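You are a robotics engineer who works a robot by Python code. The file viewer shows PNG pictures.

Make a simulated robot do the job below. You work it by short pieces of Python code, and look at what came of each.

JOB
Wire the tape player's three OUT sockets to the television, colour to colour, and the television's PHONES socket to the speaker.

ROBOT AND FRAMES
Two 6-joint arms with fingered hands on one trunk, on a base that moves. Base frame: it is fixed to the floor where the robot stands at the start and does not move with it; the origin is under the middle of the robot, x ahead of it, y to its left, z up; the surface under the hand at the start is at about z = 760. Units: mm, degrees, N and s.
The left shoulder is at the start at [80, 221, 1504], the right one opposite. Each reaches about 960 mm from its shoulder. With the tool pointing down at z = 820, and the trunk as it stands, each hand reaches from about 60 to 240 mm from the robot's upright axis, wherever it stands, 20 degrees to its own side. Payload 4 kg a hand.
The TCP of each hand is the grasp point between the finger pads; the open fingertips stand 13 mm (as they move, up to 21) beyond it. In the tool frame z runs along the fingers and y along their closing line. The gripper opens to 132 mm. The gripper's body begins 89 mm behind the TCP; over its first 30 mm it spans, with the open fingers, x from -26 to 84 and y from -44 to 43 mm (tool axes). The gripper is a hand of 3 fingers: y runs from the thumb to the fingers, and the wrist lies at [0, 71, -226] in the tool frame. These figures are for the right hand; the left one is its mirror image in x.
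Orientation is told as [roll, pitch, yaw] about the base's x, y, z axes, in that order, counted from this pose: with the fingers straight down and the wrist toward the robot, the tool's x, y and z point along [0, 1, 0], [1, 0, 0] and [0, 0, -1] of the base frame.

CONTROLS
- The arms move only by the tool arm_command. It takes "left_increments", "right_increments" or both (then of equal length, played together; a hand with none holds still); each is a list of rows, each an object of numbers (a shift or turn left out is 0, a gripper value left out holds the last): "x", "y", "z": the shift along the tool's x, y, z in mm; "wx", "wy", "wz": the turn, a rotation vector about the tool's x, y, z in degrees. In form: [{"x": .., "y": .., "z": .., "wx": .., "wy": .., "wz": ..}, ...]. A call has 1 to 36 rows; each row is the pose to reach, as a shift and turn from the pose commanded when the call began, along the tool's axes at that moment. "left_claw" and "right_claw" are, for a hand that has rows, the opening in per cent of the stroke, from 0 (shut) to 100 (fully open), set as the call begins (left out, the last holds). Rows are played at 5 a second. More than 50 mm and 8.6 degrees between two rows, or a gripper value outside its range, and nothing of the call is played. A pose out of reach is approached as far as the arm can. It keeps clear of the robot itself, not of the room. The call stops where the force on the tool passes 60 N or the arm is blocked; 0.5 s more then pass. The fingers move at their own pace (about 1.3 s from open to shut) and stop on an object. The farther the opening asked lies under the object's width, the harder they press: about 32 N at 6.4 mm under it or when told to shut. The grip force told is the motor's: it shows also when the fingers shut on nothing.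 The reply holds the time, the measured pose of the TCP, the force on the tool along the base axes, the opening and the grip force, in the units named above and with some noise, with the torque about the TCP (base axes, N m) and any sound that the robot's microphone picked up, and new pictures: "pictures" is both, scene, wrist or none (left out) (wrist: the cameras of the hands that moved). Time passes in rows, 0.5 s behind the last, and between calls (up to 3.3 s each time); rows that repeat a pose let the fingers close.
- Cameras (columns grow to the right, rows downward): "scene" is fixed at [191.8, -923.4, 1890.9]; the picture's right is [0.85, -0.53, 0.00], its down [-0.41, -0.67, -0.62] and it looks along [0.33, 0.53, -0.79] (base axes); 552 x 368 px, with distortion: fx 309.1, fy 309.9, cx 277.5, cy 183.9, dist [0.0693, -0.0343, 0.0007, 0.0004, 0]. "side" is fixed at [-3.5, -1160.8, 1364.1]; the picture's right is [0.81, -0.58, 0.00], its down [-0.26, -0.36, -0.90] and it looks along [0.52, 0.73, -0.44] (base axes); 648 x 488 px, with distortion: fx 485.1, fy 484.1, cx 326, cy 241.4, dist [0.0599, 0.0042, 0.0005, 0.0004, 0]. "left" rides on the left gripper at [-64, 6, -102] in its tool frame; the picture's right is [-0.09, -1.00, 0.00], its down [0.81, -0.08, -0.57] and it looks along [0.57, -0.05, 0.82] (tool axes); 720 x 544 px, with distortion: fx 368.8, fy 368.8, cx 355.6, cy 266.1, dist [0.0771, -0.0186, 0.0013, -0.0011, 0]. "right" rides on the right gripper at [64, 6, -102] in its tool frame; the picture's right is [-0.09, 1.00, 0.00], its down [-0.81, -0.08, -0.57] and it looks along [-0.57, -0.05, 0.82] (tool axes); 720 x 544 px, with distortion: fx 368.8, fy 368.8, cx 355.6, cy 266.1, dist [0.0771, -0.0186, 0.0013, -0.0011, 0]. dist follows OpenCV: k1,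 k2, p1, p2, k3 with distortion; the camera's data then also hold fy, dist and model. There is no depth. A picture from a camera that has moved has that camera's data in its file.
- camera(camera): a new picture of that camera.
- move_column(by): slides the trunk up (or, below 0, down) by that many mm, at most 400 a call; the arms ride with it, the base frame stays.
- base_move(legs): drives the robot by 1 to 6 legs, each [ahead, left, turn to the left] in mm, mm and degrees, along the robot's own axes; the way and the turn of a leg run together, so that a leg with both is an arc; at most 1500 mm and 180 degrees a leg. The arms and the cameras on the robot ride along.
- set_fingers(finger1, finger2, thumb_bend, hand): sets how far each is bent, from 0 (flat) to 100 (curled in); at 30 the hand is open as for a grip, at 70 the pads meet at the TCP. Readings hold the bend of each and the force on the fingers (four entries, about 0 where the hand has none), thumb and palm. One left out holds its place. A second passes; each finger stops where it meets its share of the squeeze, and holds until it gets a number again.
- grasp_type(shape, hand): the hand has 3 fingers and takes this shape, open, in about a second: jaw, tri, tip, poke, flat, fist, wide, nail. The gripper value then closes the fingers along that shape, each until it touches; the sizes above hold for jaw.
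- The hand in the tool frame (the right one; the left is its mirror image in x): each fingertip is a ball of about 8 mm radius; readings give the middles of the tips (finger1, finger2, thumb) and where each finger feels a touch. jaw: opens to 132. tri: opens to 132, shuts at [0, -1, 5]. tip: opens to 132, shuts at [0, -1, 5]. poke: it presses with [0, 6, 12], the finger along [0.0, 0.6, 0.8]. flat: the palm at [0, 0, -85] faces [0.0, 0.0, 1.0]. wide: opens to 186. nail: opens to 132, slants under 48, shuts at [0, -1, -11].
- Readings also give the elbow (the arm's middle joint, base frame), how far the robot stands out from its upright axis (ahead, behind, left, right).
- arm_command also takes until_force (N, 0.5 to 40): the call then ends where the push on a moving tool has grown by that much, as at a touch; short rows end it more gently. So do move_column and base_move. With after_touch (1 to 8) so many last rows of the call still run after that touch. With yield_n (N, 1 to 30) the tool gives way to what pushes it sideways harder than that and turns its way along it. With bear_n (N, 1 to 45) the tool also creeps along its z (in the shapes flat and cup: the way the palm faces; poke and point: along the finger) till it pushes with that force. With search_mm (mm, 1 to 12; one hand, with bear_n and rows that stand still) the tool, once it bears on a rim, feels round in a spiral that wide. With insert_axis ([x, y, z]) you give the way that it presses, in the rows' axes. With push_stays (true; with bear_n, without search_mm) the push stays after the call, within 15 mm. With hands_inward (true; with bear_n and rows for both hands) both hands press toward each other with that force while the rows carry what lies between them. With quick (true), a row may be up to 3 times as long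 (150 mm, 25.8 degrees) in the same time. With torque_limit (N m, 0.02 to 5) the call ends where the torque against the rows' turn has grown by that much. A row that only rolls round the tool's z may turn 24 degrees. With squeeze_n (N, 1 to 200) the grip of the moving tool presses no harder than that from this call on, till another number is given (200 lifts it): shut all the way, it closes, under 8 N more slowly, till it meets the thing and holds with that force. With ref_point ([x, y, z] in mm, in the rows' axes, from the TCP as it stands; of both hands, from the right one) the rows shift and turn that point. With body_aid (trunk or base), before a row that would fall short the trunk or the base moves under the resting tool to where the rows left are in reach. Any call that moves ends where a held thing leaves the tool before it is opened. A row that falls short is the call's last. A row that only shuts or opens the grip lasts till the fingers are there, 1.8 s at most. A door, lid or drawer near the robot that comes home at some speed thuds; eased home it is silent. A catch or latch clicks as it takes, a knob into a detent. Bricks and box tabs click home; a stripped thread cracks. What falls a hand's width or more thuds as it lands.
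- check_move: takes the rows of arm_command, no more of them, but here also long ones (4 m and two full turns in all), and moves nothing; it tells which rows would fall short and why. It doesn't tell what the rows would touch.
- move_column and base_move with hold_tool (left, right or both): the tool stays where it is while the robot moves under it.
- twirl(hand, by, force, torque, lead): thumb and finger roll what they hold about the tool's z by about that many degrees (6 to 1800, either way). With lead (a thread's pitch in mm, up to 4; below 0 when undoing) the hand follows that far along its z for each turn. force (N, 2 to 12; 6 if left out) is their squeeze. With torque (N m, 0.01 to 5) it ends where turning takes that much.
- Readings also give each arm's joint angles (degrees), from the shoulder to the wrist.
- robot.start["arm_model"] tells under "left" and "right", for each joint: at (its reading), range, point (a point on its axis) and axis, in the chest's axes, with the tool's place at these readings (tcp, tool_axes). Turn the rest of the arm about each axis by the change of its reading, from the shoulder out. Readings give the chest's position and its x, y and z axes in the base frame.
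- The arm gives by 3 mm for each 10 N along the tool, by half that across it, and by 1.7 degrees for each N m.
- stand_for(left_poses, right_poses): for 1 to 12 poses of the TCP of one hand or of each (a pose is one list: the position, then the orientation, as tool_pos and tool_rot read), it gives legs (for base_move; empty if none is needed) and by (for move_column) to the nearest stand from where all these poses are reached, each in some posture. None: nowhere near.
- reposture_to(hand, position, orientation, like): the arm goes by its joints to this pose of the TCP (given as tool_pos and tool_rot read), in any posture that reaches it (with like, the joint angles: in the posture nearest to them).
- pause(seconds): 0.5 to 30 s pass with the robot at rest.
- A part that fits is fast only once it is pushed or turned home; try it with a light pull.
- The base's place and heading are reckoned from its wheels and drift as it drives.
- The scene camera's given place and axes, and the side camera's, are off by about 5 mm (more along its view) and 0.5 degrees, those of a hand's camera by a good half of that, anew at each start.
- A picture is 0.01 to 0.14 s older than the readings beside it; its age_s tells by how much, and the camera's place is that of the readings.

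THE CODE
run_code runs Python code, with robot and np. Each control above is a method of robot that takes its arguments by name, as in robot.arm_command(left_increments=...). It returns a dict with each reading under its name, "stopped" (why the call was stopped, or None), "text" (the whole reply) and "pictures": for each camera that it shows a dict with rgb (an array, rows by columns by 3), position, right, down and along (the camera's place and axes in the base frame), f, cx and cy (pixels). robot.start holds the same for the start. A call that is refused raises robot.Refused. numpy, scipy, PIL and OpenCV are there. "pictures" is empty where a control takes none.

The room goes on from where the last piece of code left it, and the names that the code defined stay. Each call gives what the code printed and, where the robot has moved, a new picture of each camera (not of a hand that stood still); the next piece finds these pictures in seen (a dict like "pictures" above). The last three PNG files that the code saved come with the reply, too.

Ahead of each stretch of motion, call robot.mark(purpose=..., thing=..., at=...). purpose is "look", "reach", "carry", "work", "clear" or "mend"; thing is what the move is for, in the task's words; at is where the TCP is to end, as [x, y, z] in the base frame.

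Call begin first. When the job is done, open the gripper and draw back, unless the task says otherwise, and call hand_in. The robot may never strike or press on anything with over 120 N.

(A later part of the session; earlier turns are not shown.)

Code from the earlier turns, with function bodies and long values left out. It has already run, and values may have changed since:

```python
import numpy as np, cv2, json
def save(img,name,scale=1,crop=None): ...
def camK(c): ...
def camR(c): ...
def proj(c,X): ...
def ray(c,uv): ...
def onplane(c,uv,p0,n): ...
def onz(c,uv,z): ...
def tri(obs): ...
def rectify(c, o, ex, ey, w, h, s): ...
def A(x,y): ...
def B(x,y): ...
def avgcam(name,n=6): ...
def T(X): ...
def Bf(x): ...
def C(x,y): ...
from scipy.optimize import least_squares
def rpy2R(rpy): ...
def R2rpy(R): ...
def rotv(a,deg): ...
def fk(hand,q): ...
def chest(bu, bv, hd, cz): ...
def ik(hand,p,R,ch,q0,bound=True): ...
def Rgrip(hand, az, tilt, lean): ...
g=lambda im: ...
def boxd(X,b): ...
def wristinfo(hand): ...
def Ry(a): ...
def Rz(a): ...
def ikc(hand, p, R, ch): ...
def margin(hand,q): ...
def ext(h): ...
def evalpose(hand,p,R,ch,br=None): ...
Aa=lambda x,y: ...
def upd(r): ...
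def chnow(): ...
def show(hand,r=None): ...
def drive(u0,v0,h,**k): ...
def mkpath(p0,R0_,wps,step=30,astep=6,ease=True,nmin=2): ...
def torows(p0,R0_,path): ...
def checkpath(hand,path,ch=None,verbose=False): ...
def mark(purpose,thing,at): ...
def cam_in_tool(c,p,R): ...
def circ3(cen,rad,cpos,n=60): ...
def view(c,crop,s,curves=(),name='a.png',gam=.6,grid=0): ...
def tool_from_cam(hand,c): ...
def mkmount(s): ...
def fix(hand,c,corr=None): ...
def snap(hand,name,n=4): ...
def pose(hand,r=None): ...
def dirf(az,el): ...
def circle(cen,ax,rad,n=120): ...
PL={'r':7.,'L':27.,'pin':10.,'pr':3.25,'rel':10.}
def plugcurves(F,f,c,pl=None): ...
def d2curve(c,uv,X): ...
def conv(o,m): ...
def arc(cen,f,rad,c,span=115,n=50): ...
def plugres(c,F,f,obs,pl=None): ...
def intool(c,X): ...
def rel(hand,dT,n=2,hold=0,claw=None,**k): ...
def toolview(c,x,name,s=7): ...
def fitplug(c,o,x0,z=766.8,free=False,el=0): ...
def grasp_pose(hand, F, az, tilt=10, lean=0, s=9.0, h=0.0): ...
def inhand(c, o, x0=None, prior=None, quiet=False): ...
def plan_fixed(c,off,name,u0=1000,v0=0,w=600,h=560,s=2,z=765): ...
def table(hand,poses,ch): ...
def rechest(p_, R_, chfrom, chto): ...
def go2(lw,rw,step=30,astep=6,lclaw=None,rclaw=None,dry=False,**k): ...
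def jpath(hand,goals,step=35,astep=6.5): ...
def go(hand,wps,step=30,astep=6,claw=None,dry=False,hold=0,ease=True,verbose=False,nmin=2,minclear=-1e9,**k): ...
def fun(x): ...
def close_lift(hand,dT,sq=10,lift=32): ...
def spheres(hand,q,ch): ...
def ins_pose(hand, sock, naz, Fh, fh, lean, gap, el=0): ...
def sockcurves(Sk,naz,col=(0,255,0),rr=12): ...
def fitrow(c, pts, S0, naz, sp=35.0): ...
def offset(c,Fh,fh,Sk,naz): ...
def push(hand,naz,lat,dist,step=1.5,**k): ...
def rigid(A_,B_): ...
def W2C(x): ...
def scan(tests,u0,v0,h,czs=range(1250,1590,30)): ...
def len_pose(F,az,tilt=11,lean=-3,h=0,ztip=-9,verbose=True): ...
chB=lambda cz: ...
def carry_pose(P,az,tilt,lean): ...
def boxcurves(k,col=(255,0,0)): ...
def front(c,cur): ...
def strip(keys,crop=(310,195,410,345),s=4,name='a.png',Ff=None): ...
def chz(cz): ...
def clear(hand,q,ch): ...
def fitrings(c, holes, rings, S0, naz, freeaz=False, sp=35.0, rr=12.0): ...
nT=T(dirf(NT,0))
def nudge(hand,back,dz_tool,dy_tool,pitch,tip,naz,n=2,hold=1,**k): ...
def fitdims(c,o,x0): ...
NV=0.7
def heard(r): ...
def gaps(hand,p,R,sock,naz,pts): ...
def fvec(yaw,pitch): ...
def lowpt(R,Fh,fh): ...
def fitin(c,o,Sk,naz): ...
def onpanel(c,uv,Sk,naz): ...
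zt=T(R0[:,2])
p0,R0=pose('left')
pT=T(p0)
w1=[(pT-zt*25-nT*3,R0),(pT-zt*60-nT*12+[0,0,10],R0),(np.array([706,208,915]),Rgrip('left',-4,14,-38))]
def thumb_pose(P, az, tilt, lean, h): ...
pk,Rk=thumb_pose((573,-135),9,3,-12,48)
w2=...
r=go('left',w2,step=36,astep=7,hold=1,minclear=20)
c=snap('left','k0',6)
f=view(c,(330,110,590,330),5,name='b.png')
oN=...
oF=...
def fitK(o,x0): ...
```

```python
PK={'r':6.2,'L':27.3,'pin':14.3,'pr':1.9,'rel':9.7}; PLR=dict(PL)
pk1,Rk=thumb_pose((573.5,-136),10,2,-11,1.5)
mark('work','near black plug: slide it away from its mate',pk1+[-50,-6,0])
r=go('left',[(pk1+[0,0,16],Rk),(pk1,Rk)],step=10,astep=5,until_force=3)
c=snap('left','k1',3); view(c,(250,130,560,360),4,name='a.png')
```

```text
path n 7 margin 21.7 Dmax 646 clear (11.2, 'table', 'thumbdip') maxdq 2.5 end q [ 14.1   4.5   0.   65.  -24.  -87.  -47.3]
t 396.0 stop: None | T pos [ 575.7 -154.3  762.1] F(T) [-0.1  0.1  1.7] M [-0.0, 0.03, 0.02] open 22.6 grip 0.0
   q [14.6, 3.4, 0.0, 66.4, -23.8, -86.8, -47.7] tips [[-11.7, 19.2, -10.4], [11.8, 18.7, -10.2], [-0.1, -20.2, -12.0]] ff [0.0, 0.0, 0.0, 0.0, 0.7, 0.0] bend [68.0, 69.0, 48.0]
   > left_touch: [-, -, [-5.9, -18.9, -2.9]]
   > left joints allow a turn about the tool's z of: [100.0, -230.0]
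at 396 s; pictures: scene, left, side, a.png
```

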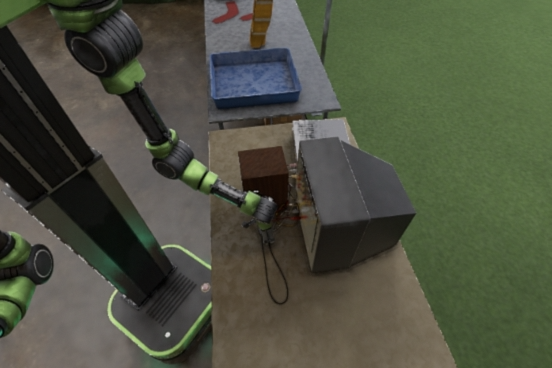

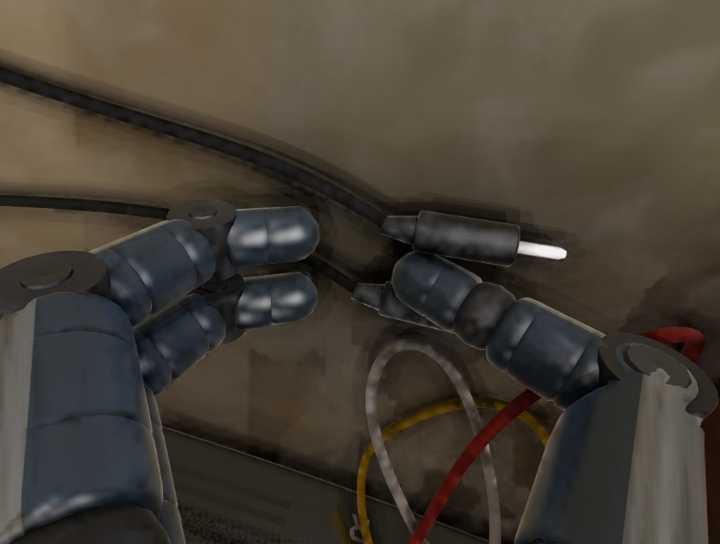

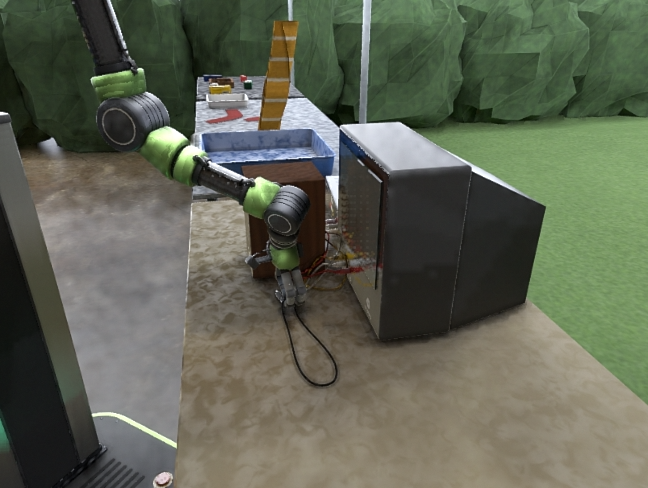

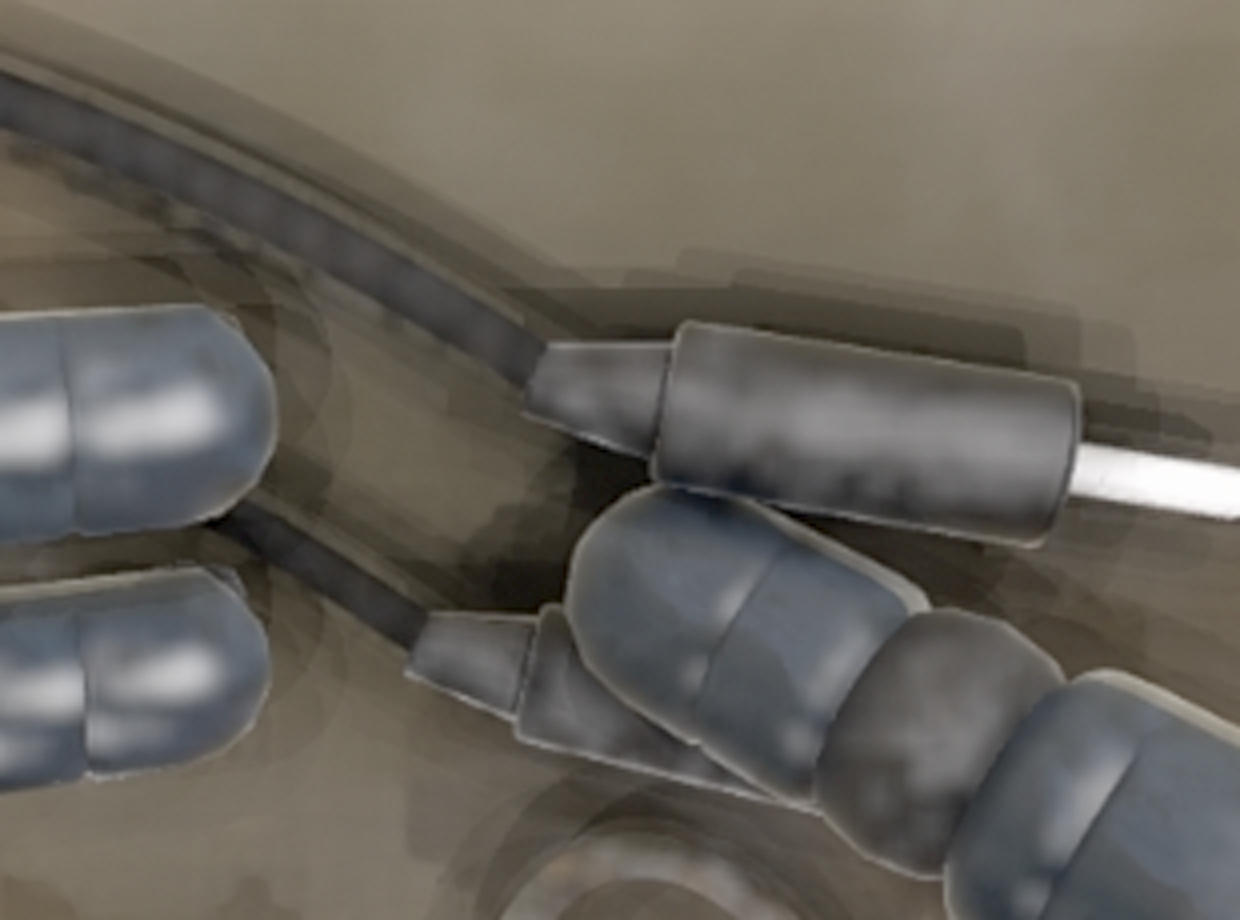

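```python
print('white tip',T(onz(c,(405,343),762.5)),T(onz(c,(375,372),763)),T(onz(c,(450,368),763)))
p0,R0=pose('left'); pT=T(p0)
r=go('left',[(pT+[-2,5,0.8],R0),(pT+[-12,5.5,0.8],R0),(pT+[-54,1,0.8],R0)],step=8,astep=5,hold=1)
c=snap('left','k2',3); view(c,(0,0,720,544),2,name='a.png')
plan_fixed(c,(0,0),'b.png',u0=660,v0=-50,w=210,h=190,s=5,z=765)
```

```text
white tip [[ 609.6 -125.4  762.5]] [[ 631.4 -130.8  763. ]] [[ 613.7 -105.2  763. ]]
path n 10 margin 25.5 Dmax 642 clear (11.9, 'table', 'thumbdip') maxdq 1.3 end q [ 10.3  -3.8   0.   74.6 -22.6 -89.5 -44.4]
t 398.8 stop: None | T pos [ 522.  -154.4  763.1] F(T) [-0.1 -0.4 -0.5] M [0.0, 0.0, -0.07] open 22.6 grip 0.0
   q [10.3, -4.2, 0.0, 74.9, -22.5, -89.2, -44.4] tips [[-11.7, 19.2, -10.4], [11.8, 18.7, -10.2], [-0.1, -20.2, -12.0]] ff [0.1, 0.0, 0.1, 0.0, 0.3, 0.0] bend [68.0, 69.0, 48.0]
   > left_touch: [-, -, [-5.6, -17.8, -2.8]]
   > left joints allow a turn about the tool's z of: [100.0, -230.0]
at 399 s; pictures: scene, left, side, a.png, b.png
```

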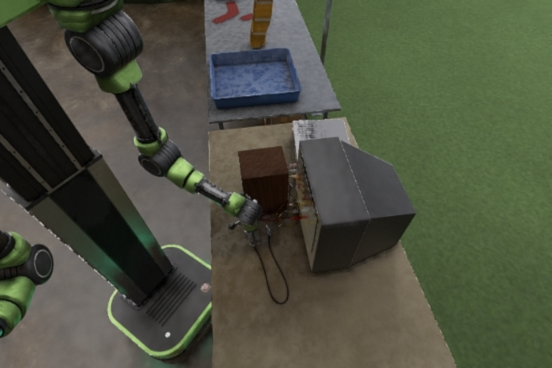

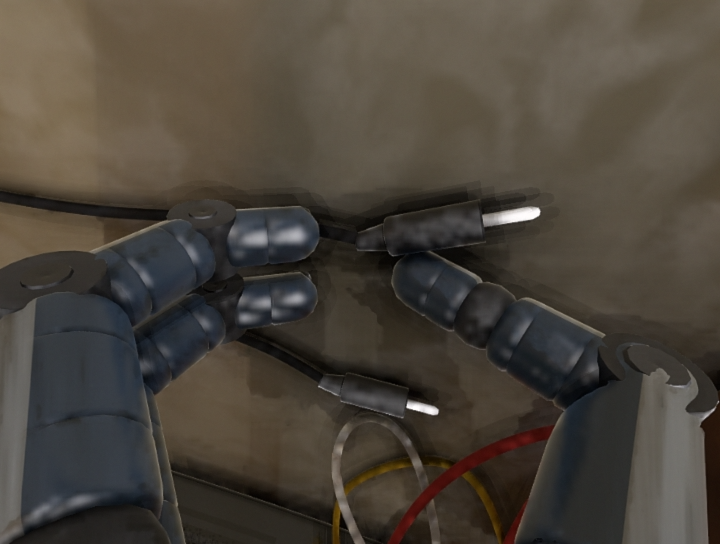

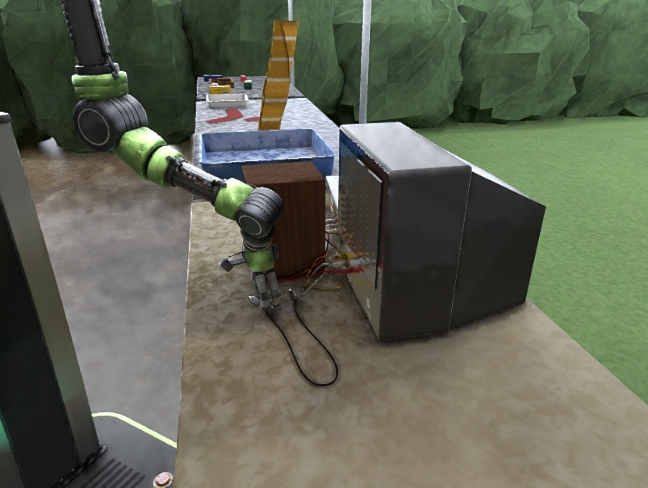

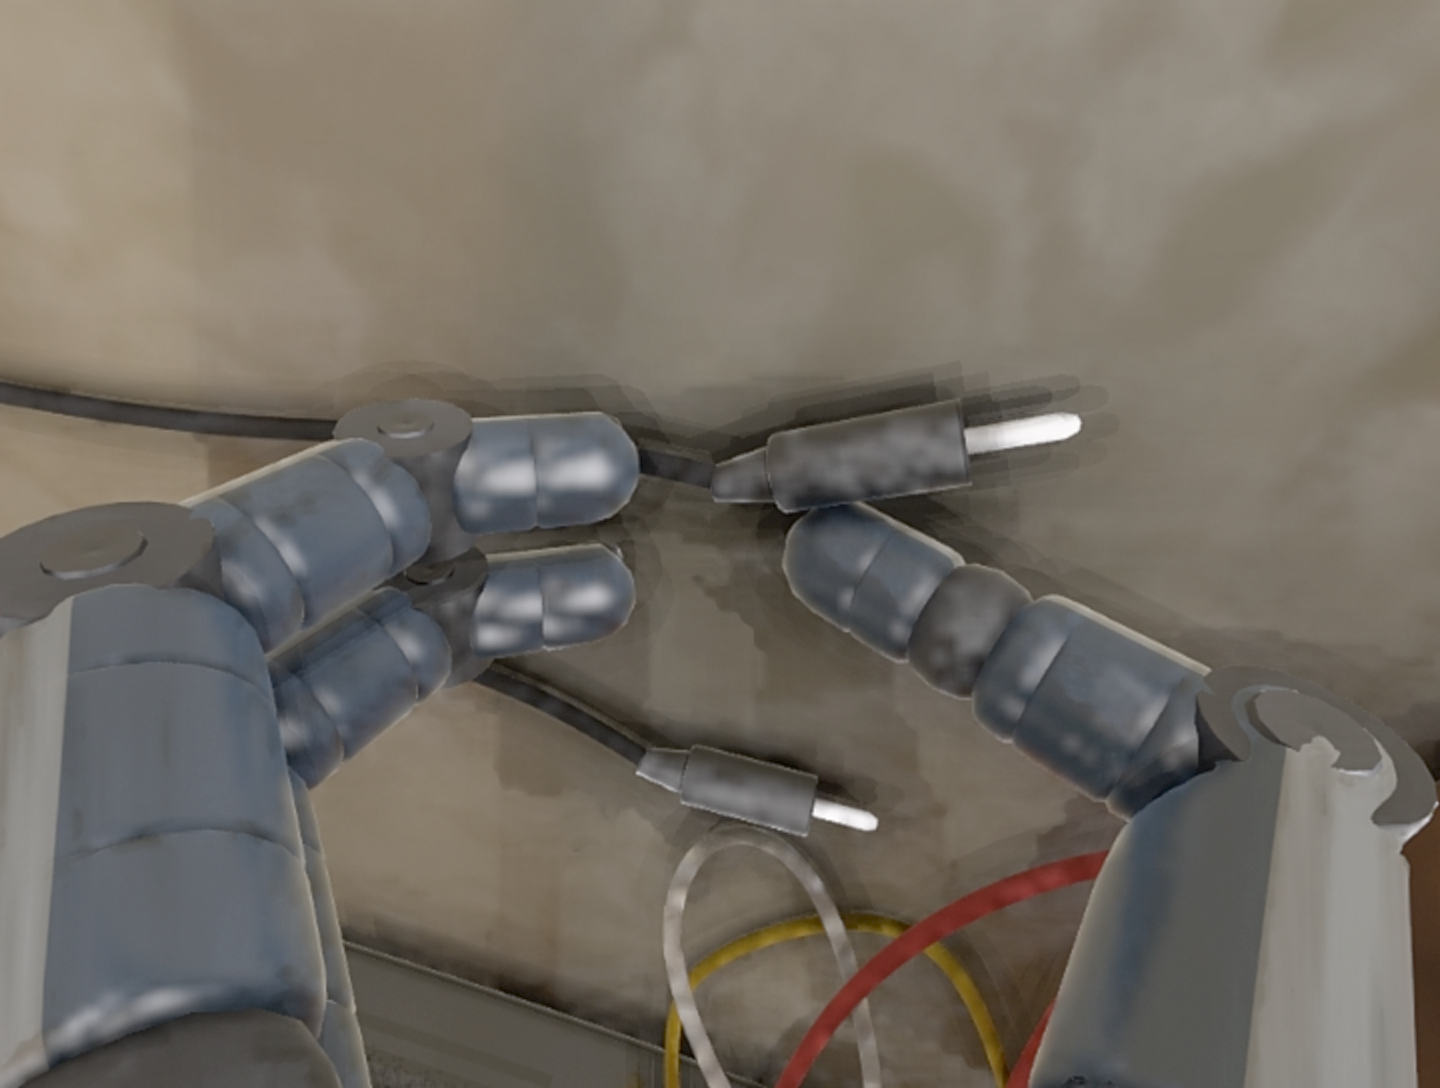

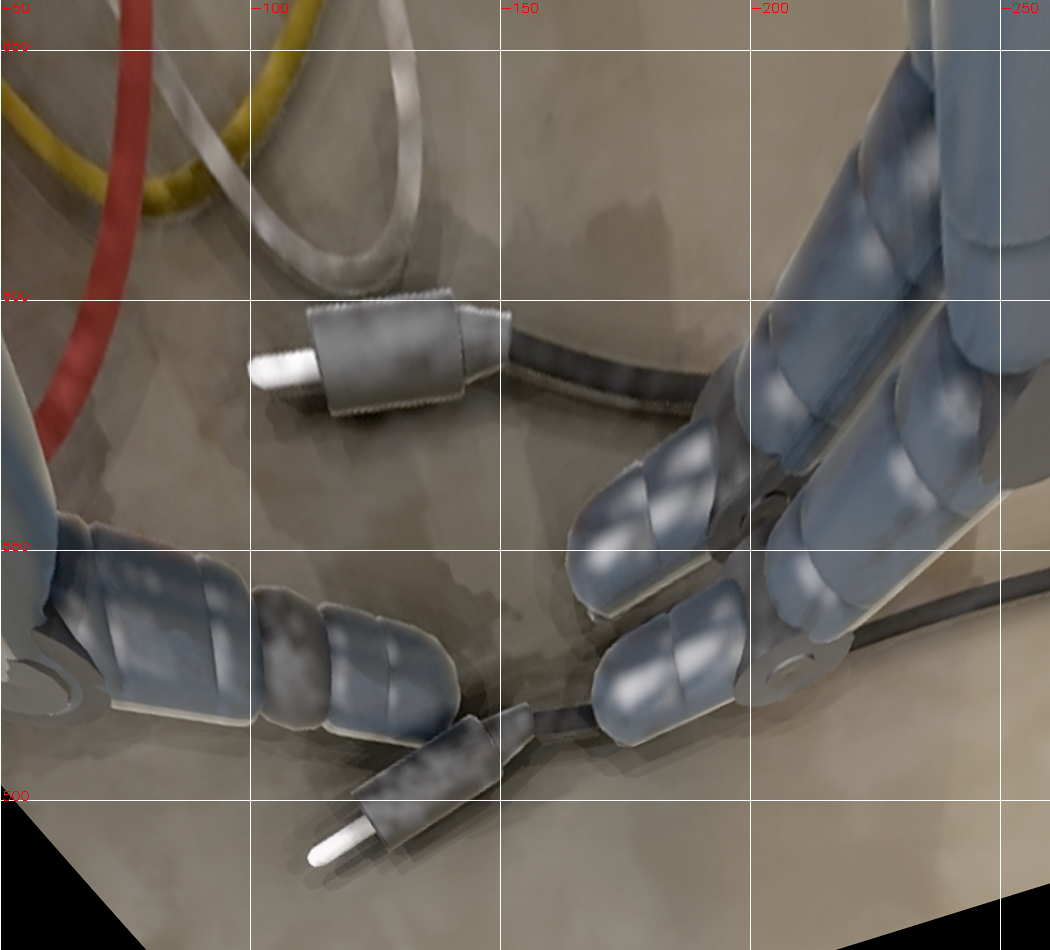

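```python
p0,R0=pose('left'); pT=T(p0)
pk2,Rk=thumb_pose((604,-137),8,2,-10,3.0)
mark('work','far black plug: slide it away from the white loop',pk2+[-26,3,0])
r=go('left',[(pT+[6,0,16],R0),(pk2+[-40,0,26],Rk),(pk2+[-3,0,18],Rk),(pk2,Rk)],step=16,astep=5,hold=1)
c=snap('left','k3',3); view(c,(250,130,560,360),4,name='a.png')
```

```text
path n 10 margin 22.3 Dmax 662 clear (13.1, 'table', 'thumbdip') maxdq 3.5 end q [ 15.3   9.5   0.   58.7 -25.8 -85.2 -49.5]
t 401.3 stop: None | T pos [ 608.3 -156.2  763.4] F(T) [0.6 0.4 0.6] M [0.02, -0.01, 0.0] open 22.6 grip 0.0
   q [15.8, 8.7, 0.0, 59.9, -25.8, -85.1, -49.8] tips [[-11.7, 19.2, -10.4], [11.8, 18.7, -10.2], [-0.1, -20.2, -12.0]] ff [0.0, 0.0, 0.1, 0.1, 0.0, 0.0] bend [68.0, 69.0, 48.0]
   > left joints allow a turn about the tool's z of: [100.0, -240.0]
at 401 s; pictures: scene, left, side, a.png
```

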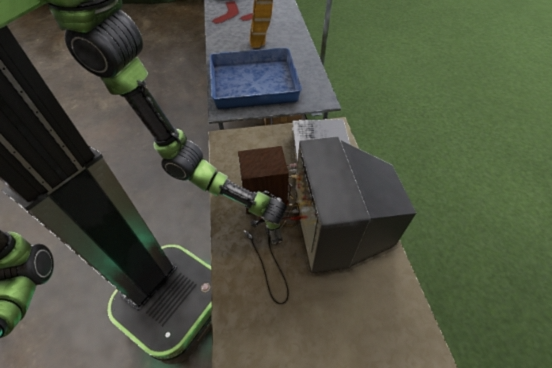

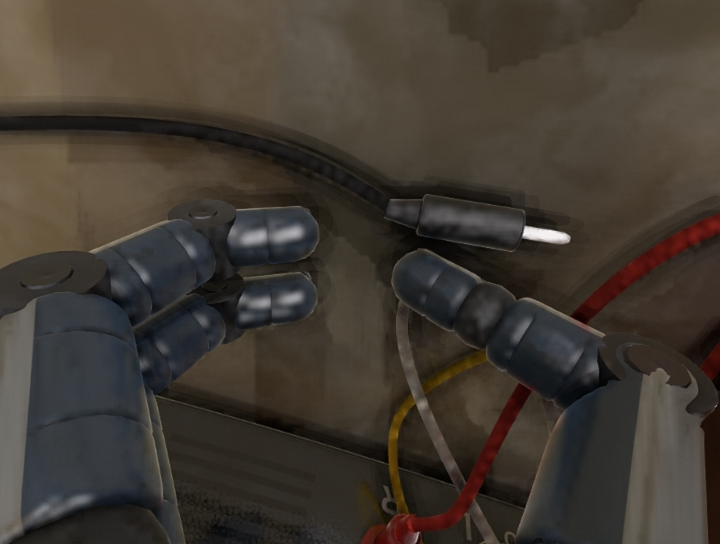

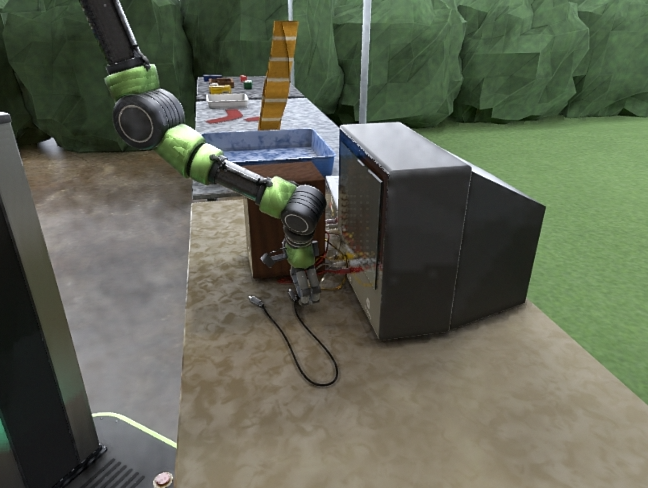

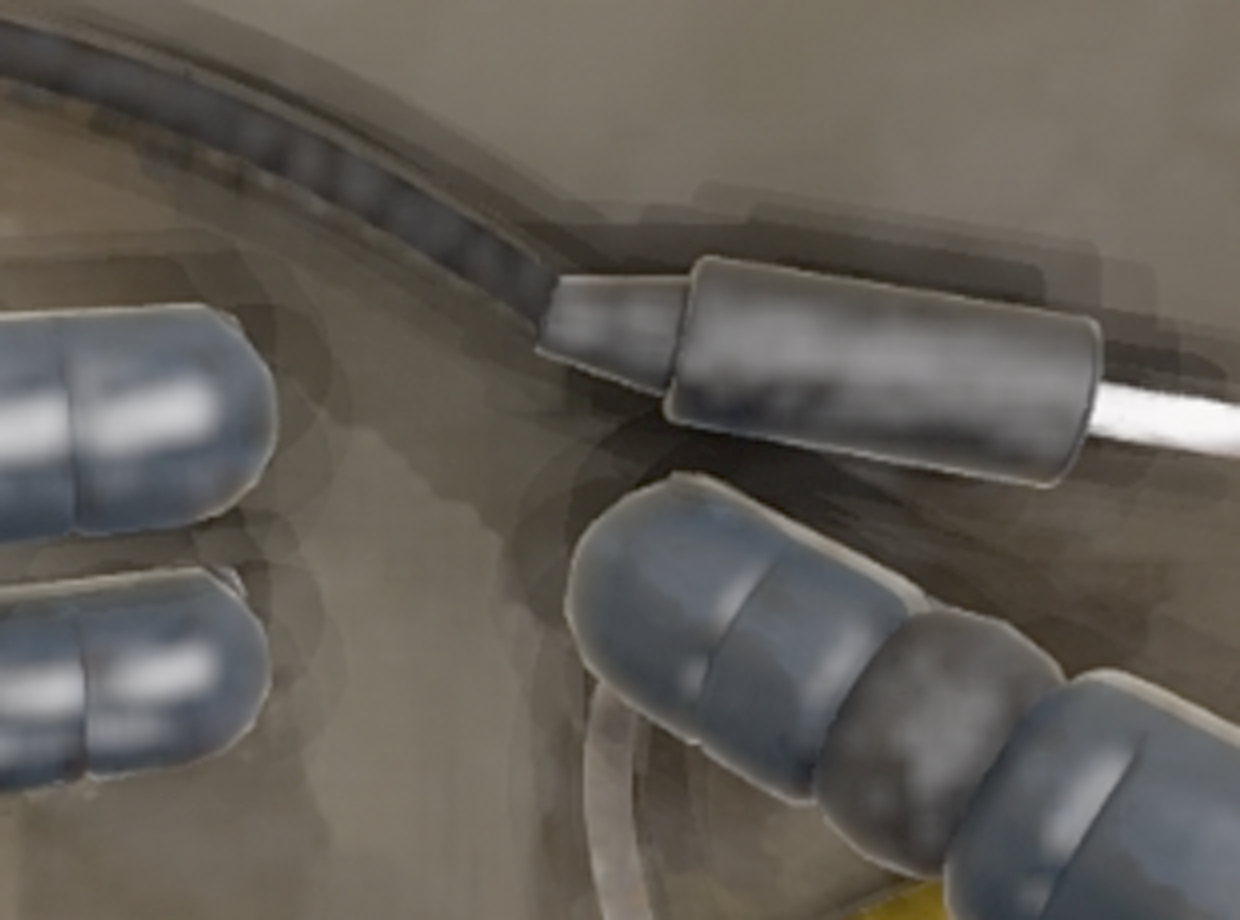

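```python
p0,R0=pose('left'); pT=T(p0)
r=go('left',[(pT+[-8,2,0],R0),(pT+[-29,2,-1],R0)],step=8,astep=5,hold=1)
c=snap('left','k4',4); f=view(c,(330,150,600,400),4,name='a.png')
plan_fixed(c,(0,0),'b.png',u0=660,v0=-50,w=210,h=190,s=5,z=765)
```

```text
path n 6 margin 28.4 Dmax 660 clear (11.5, 'table', 'thumbdip') maxdq 1.4 end q [ 13.9   4.7   0.   64.6 -25.4 -86.6 -48.4]
t 403.2 stop: None | T pos [ 579.6 -154.5  762.7] F(T) [-0.2 -0.3  0.7] M [0.05, 0.02, 0.02] open 22.6 grip 0.0
   q [14.1, 4.2, 0.0, 65.2, -25.3, -86.6, -48.8] tips [[-11.7, 19.2, -10.4], [11.8, 18.7, -10.2], [-0.1, -20.2, -12.0]] ff [0.0, 0.0, 0.1, 0.0, 0.4, 0.0] bend [68.0, 69.0, 48.0]
   > left_touch: [-, -, [-6.3, -18.9, -2.2]]
   > left joints allow a turn about the tool's z of: [100.0, -230.0]
at 403 s; pictures: scene, left, side, a.png, b.png
```

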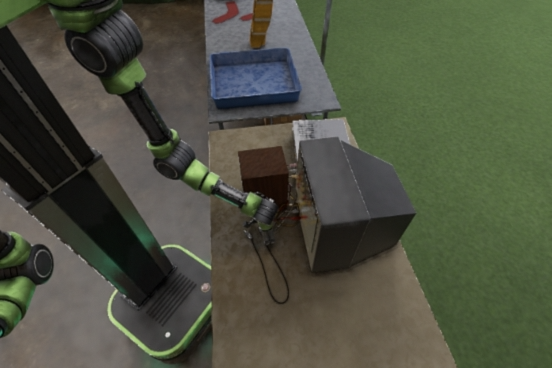

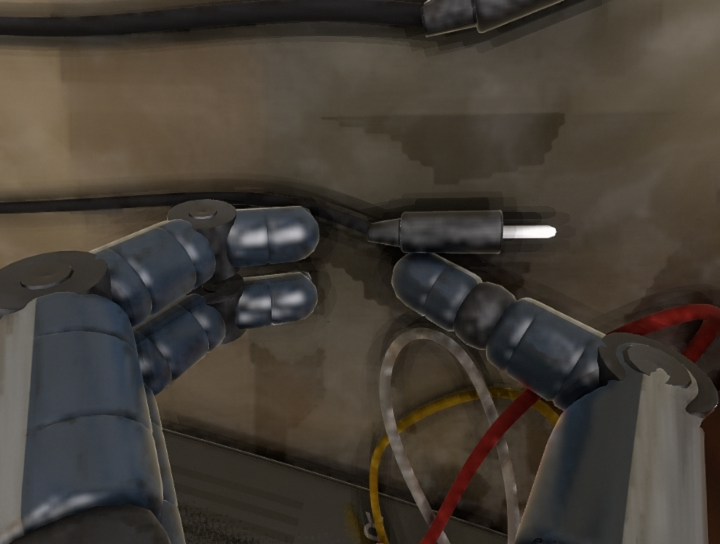

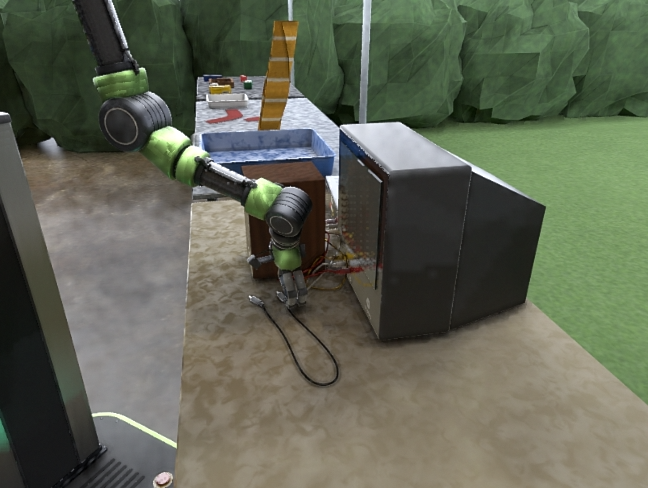

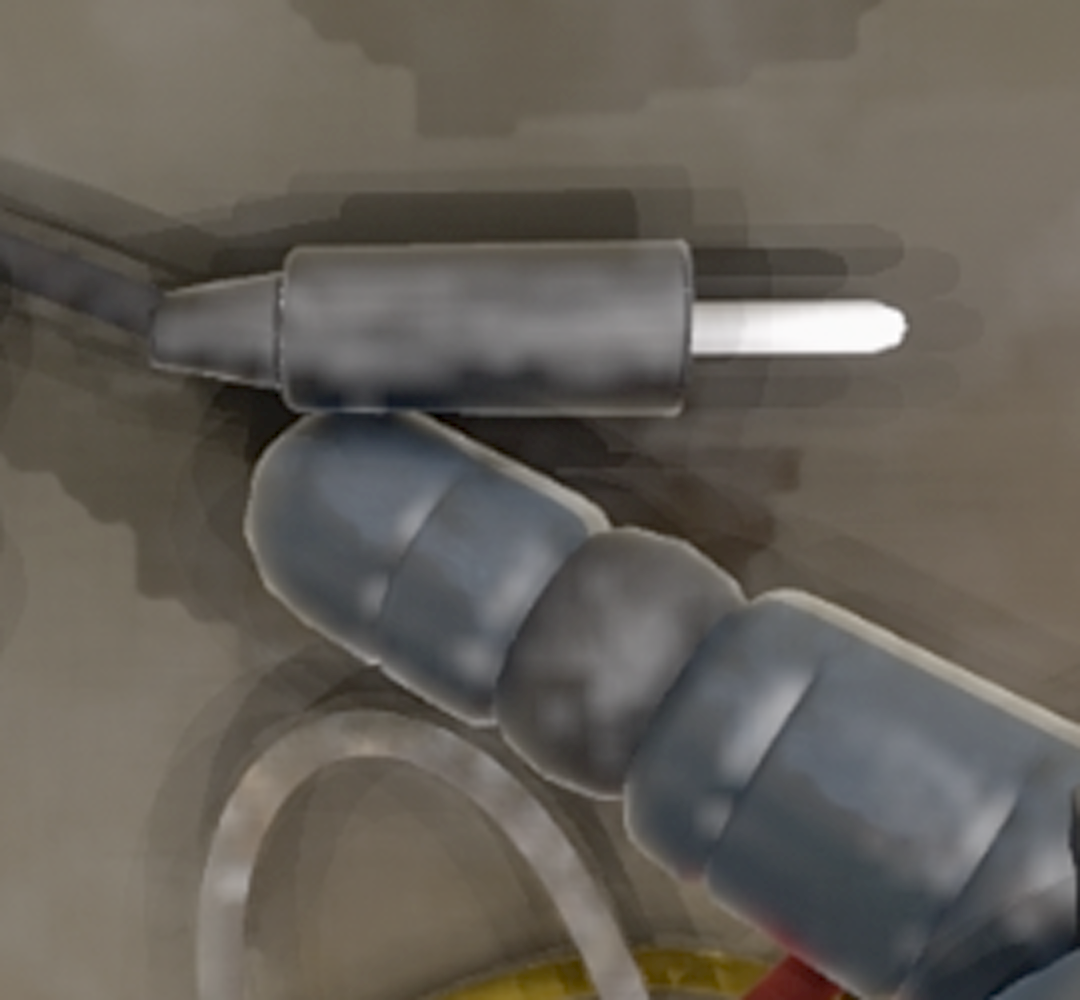

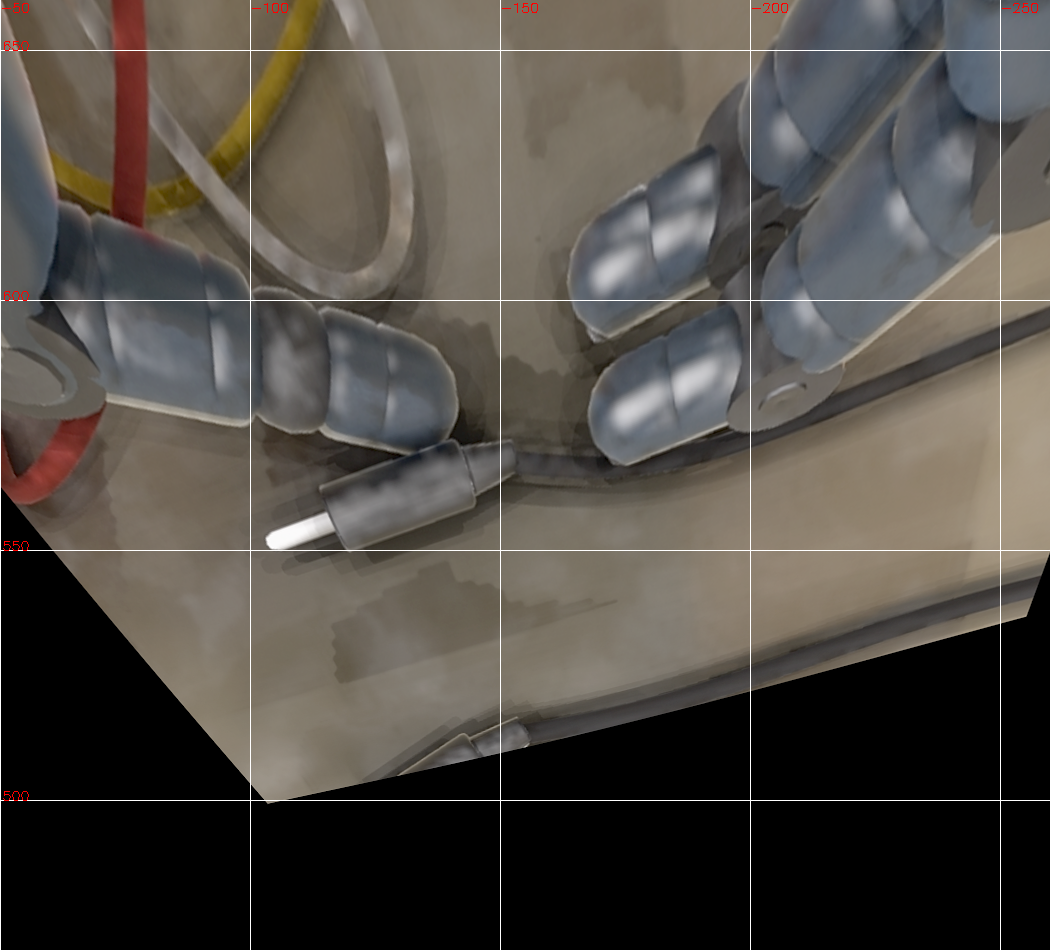

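```python
oF={'S':[f(300,246),f(490,243),f(675,240),f(450,416),f(560,416),f(670,416)],'F':[f(692,280),f(692,330),f(687,380)],'B':[f(283,280),f(280,330),f(283,380)],'E':[f(157,305),f(151,350)],'PS':[f(710,300),f(860,300),f(710,354),f(860,353)],'T':[f(907,326),f(897,308),f(897,345)]}
xF=fitK(oF,[557,-118,108])
Fk=np.array([xF[0],xF[1],766.5]); azk=xF[2]
pg,Rg=grasp_pose('left',Fk,azk-5,9.5,-1.3,s=7.6)
Sp=np.array([728.5,-253,803.6])
ch=chnow()
for cz in (1525,1490,1460,1440):
    ch_=(ch[0]*[1,1,0]+[0,0,cz],ch[1]); print(cz)
    ps=[('g',pg,Rg),('g+25',pg+[0,0,25],Rg)]
    for ln in (-10,0,10):
        p_,R_=ins_pose('left',Sp,NV,np.array([19.5,-1.6,-4]),fvec(-5,9),ln,0); ps.append(('ph%d'%ln,p_,R_))
    table('left',ps,ch_)
```

```text
[555.4, -117.61, 109.97, 6.23, 27.14, 14.33, 1.84, 9.82] 0.6318425843562907
1525
   g [  21.5   14.1    0.    49.1   14.7 -100.4   35.6] m 15 D 684 (7.7, 'table', 'dip')
   g+25 [  21.5   11.3    0.    58.    15.1 -106.1   37.2] m 9 D 664 (32.7, 'table', 'dip')
   ph-10 [  9.   29.7   0.   32.9 -32.1 -73.1 -45.6] m 31 D 709 (-1.9, 'tv', 'dip')
   ph0 out 731
   ph10 out 757
1490
   g [  21.5   10.4    0.    61.    15.3 -108.2   37.8] m 7 D 656 (7.7, 'table', 'dip')
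   g+25 [  21.5    8.5    0.    67.9   15.8 -113.1   39.2] m 2 D 637 (32.7, 'table', 'dip')
   ph-10 [  9.   24.4   0.   48.4 -30.9 -81.8 -51.1] m 33 D 685 (-1.9, 'tv', 'dip')
   ph0 [  5.5  31.5   0.   34.9 -38.  -84.7 -45.5] m 30 D 707 (-2.0, 'tv', 'dip')
   ph10 out 733
1460
   g [  21.5    8.2    0.    69.2   15.9 -114.    39.5] m 1 D 633 (7.7, 'table', 'dip')
   g+25 [  21.6    7.     0.    75.1   16.5 -118.5   41. ] m -4 D 615 (32.7, 'table', 'dip')
   ph-10 [  9.   22.    0.   57.5 -30.6 -87.6 -54.5] m 27 D 665 (-1.9, 'tv', 'dip')
   ph0 [  5.5  27.4   0.   47.3 -37.9 -91.3 -50.7] m 24 D 687 (-2.0, 'tv', 'dip')
   ph10 [  2.4  36.8   0.   28.2 -44.  -92.2 -44.1] m 23 D 714 (-2.0, 'tv', 'dip')
1440
   g [  21.6    7.2    0.    74.    16.4 -117.6   40.7] m -3 D 619 (7.7, 'table', 'dip')
   g+25 [  21.6    6.3    0.    79.4   17.1 -122.    42.2] m -7 D 600 (32.7, 'table', 'dip')
   ph-10 [  9.   20.9   0.   62.5 -30.5 -91.  -56.6] m 24 D 652 (-1.9, 'tv', 'dip')
   ph0 [  5.5  25.8   0.   53.5 -38.  -94.9 -53.5] m 20 D 674 (-2.0, 'tv', 'dip')
   ph10 [  2.4  32.9   0.   39.  -44.4 -97.2 -48.9] m 18 D 701 (-2.0, 'tv', 'dip')
at 403 s; pictures: none, as the robot has not moved
```

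```python
PL.update(PK)
p0,R0=pose('left'); pT=T(p0)
mark('reach','black plug (PHONES end)',pg)
w=[(pT+[2,0,16],Rgrip('left',14,3,-11)),(np.array([572,-147,790]),Rgrip('left',55,7,-13)),(pg+[1,-1,24],Rgrip('left',azk-8,9.5,-4)),(pg+[0,0,15],Rg)]
ww=go('left',w,step=16,astep=7.5,dry=True)
if ww[0]>1:
    r=go('left',w,step=16,astep=7.5,hold=1)
    c=snap('left','k5',5); f=view(c,(270,150,450,340),6,plugcurves(Bf(Fk),dirf(azk,0),c),gam=.5)
```

```text
path n 16 margin 8.7 Dmax 670 clear (20.0, 'table', 'thumbdip') maxdq 6.8 end q [  21.5   12.     0.    55.4   15.  -104.4   36.7]
path n 16 margin 8.7 Dmax 670 clear (20.0, 'table', 'thumbdip') maxdq 6.8 end q [  21.5   12.     0.    55.4   15.  -104.4   36.7]
t 406.8 stop: None | T pos [ 559.9 -133.5  774.6] F(T) [0.4 0.3 0.4] M [0.04, -0.01, 0.03] open 22.6 grip 0.1
   q [21.8, 11.4, 0.0, 56.3, 14.4, -104.8, 36.4] tips [[-11.7, 19.2, -10.4], [11.8, 18.7, -10.2], [-0.1, -20.2, -12.0]] ff [0.0, 0.0, 0.1, 0.0, 0.0, 0.1] bend [68.0, 69.0, 48.0]
   > left joints allow a turn about the tool's z of: [210.0, -130.0]
at 407 s; pictures: scene, left, side, a.png
```

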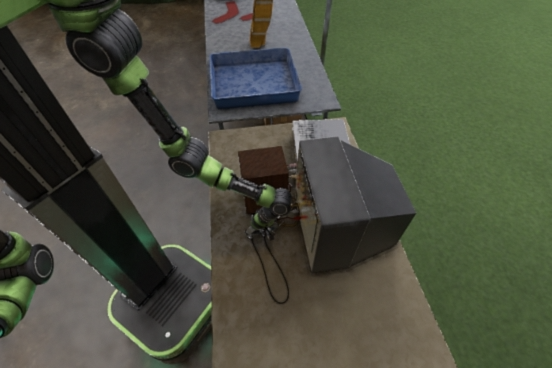

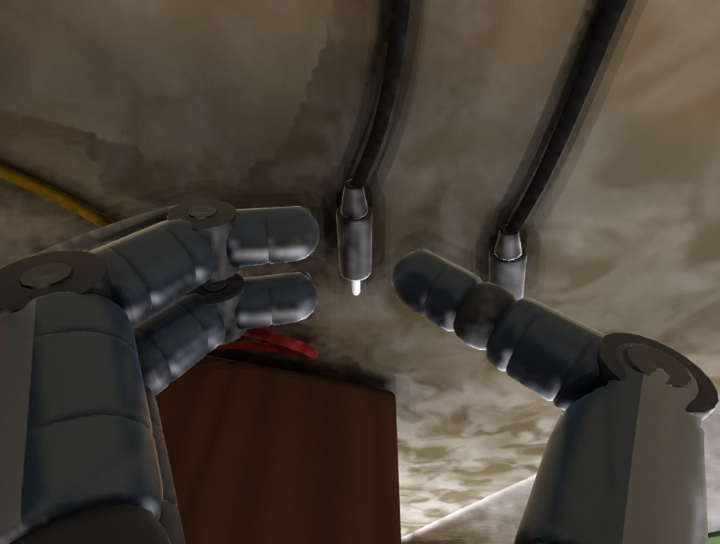

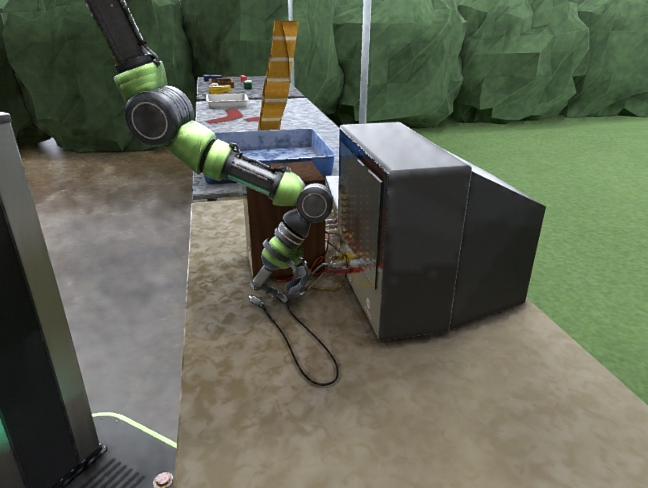

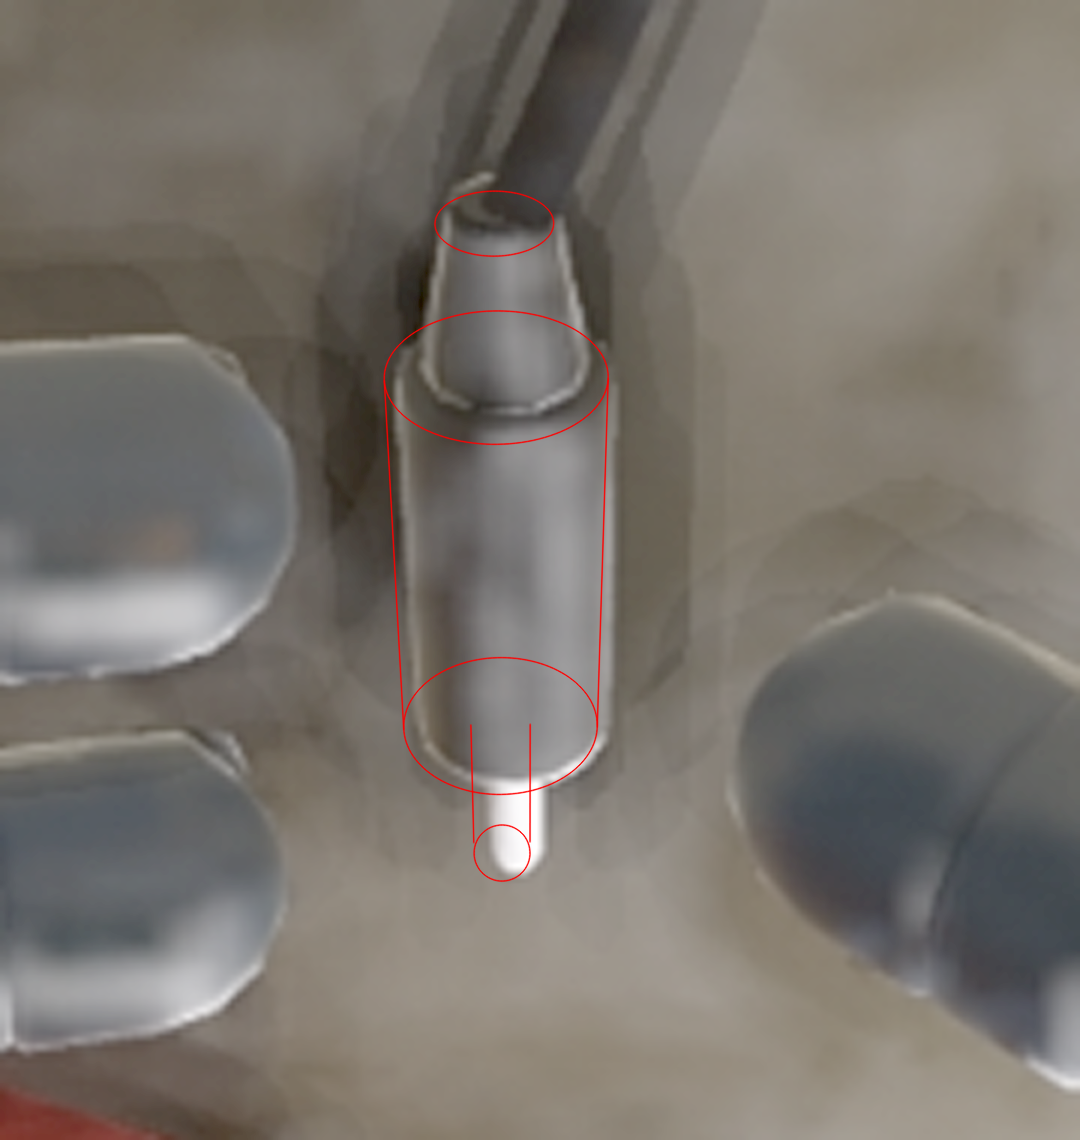

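```python
o={'S':[f(396,400),f(407,560),f(418,720),f(618,400),f(615,560),f(612,720)],'F':[f(440,760),f(480,781),f(555,779),f(595,753)],'T':[f(517,877),f(490,858),f(544,855)],'E':[f(470,229),f(520,232)],'PS':[f(487,800),f(547,800)]}
Fk,azk,_=fitplug(c,o,[555,-118,110],z=766.5)
pg,Rg=grasp_pose('left',Fk,azk-5.5,9.5,-1.3,s=7.6)
r=go('left',[(pg+[0,0,4],Rg)],step=8,astep=5,hold=1)
c=snap('left','k6',5); strip(['w1pre2','r1pre2','r9pre2','k6'],crop=(310,195,410,345),s=4,name='c.png'); print(pg,T(c['tool'][0]))
```

```text
plug F [ 554.9 -118.9  766.5] az 110.6 el 0.0 maxres 1.00
path n 2 margin 11.7 Dmax 678 clear (11.7, 'table', 'dip') maxdq 2.7 end q [  21.4   13.2    0.    51.6   15.  -101.8   36.3]
t 407.8 stop: None | T pos [ 561.4 -135.5  763.2] F(T) [-1.3 -0.1 -0.1] M [-0.01, 0.02, 0.01] open 22.6 grip 0.0
   q [21.7, 12.7, 0.0, 52.3, 14.6, -102.1, 36.2] tips [[-11.7, 19.2, -10.4], [11.8, 18.7, -10.2], [-0.1, -20.2, -12.0]] ff [0.0, 0.0, 0.0, 0.0, 0.0, 0.0] bend [68.0, 69.0, 48.0]
   > left joints allow a turn about the tool's z of: [220.0, -130.0]
[ 560.2 -135.6  759.8] [ 560.3 -135.7  763.9]
at 408 s; pictures: scene, left, side, c.png
```

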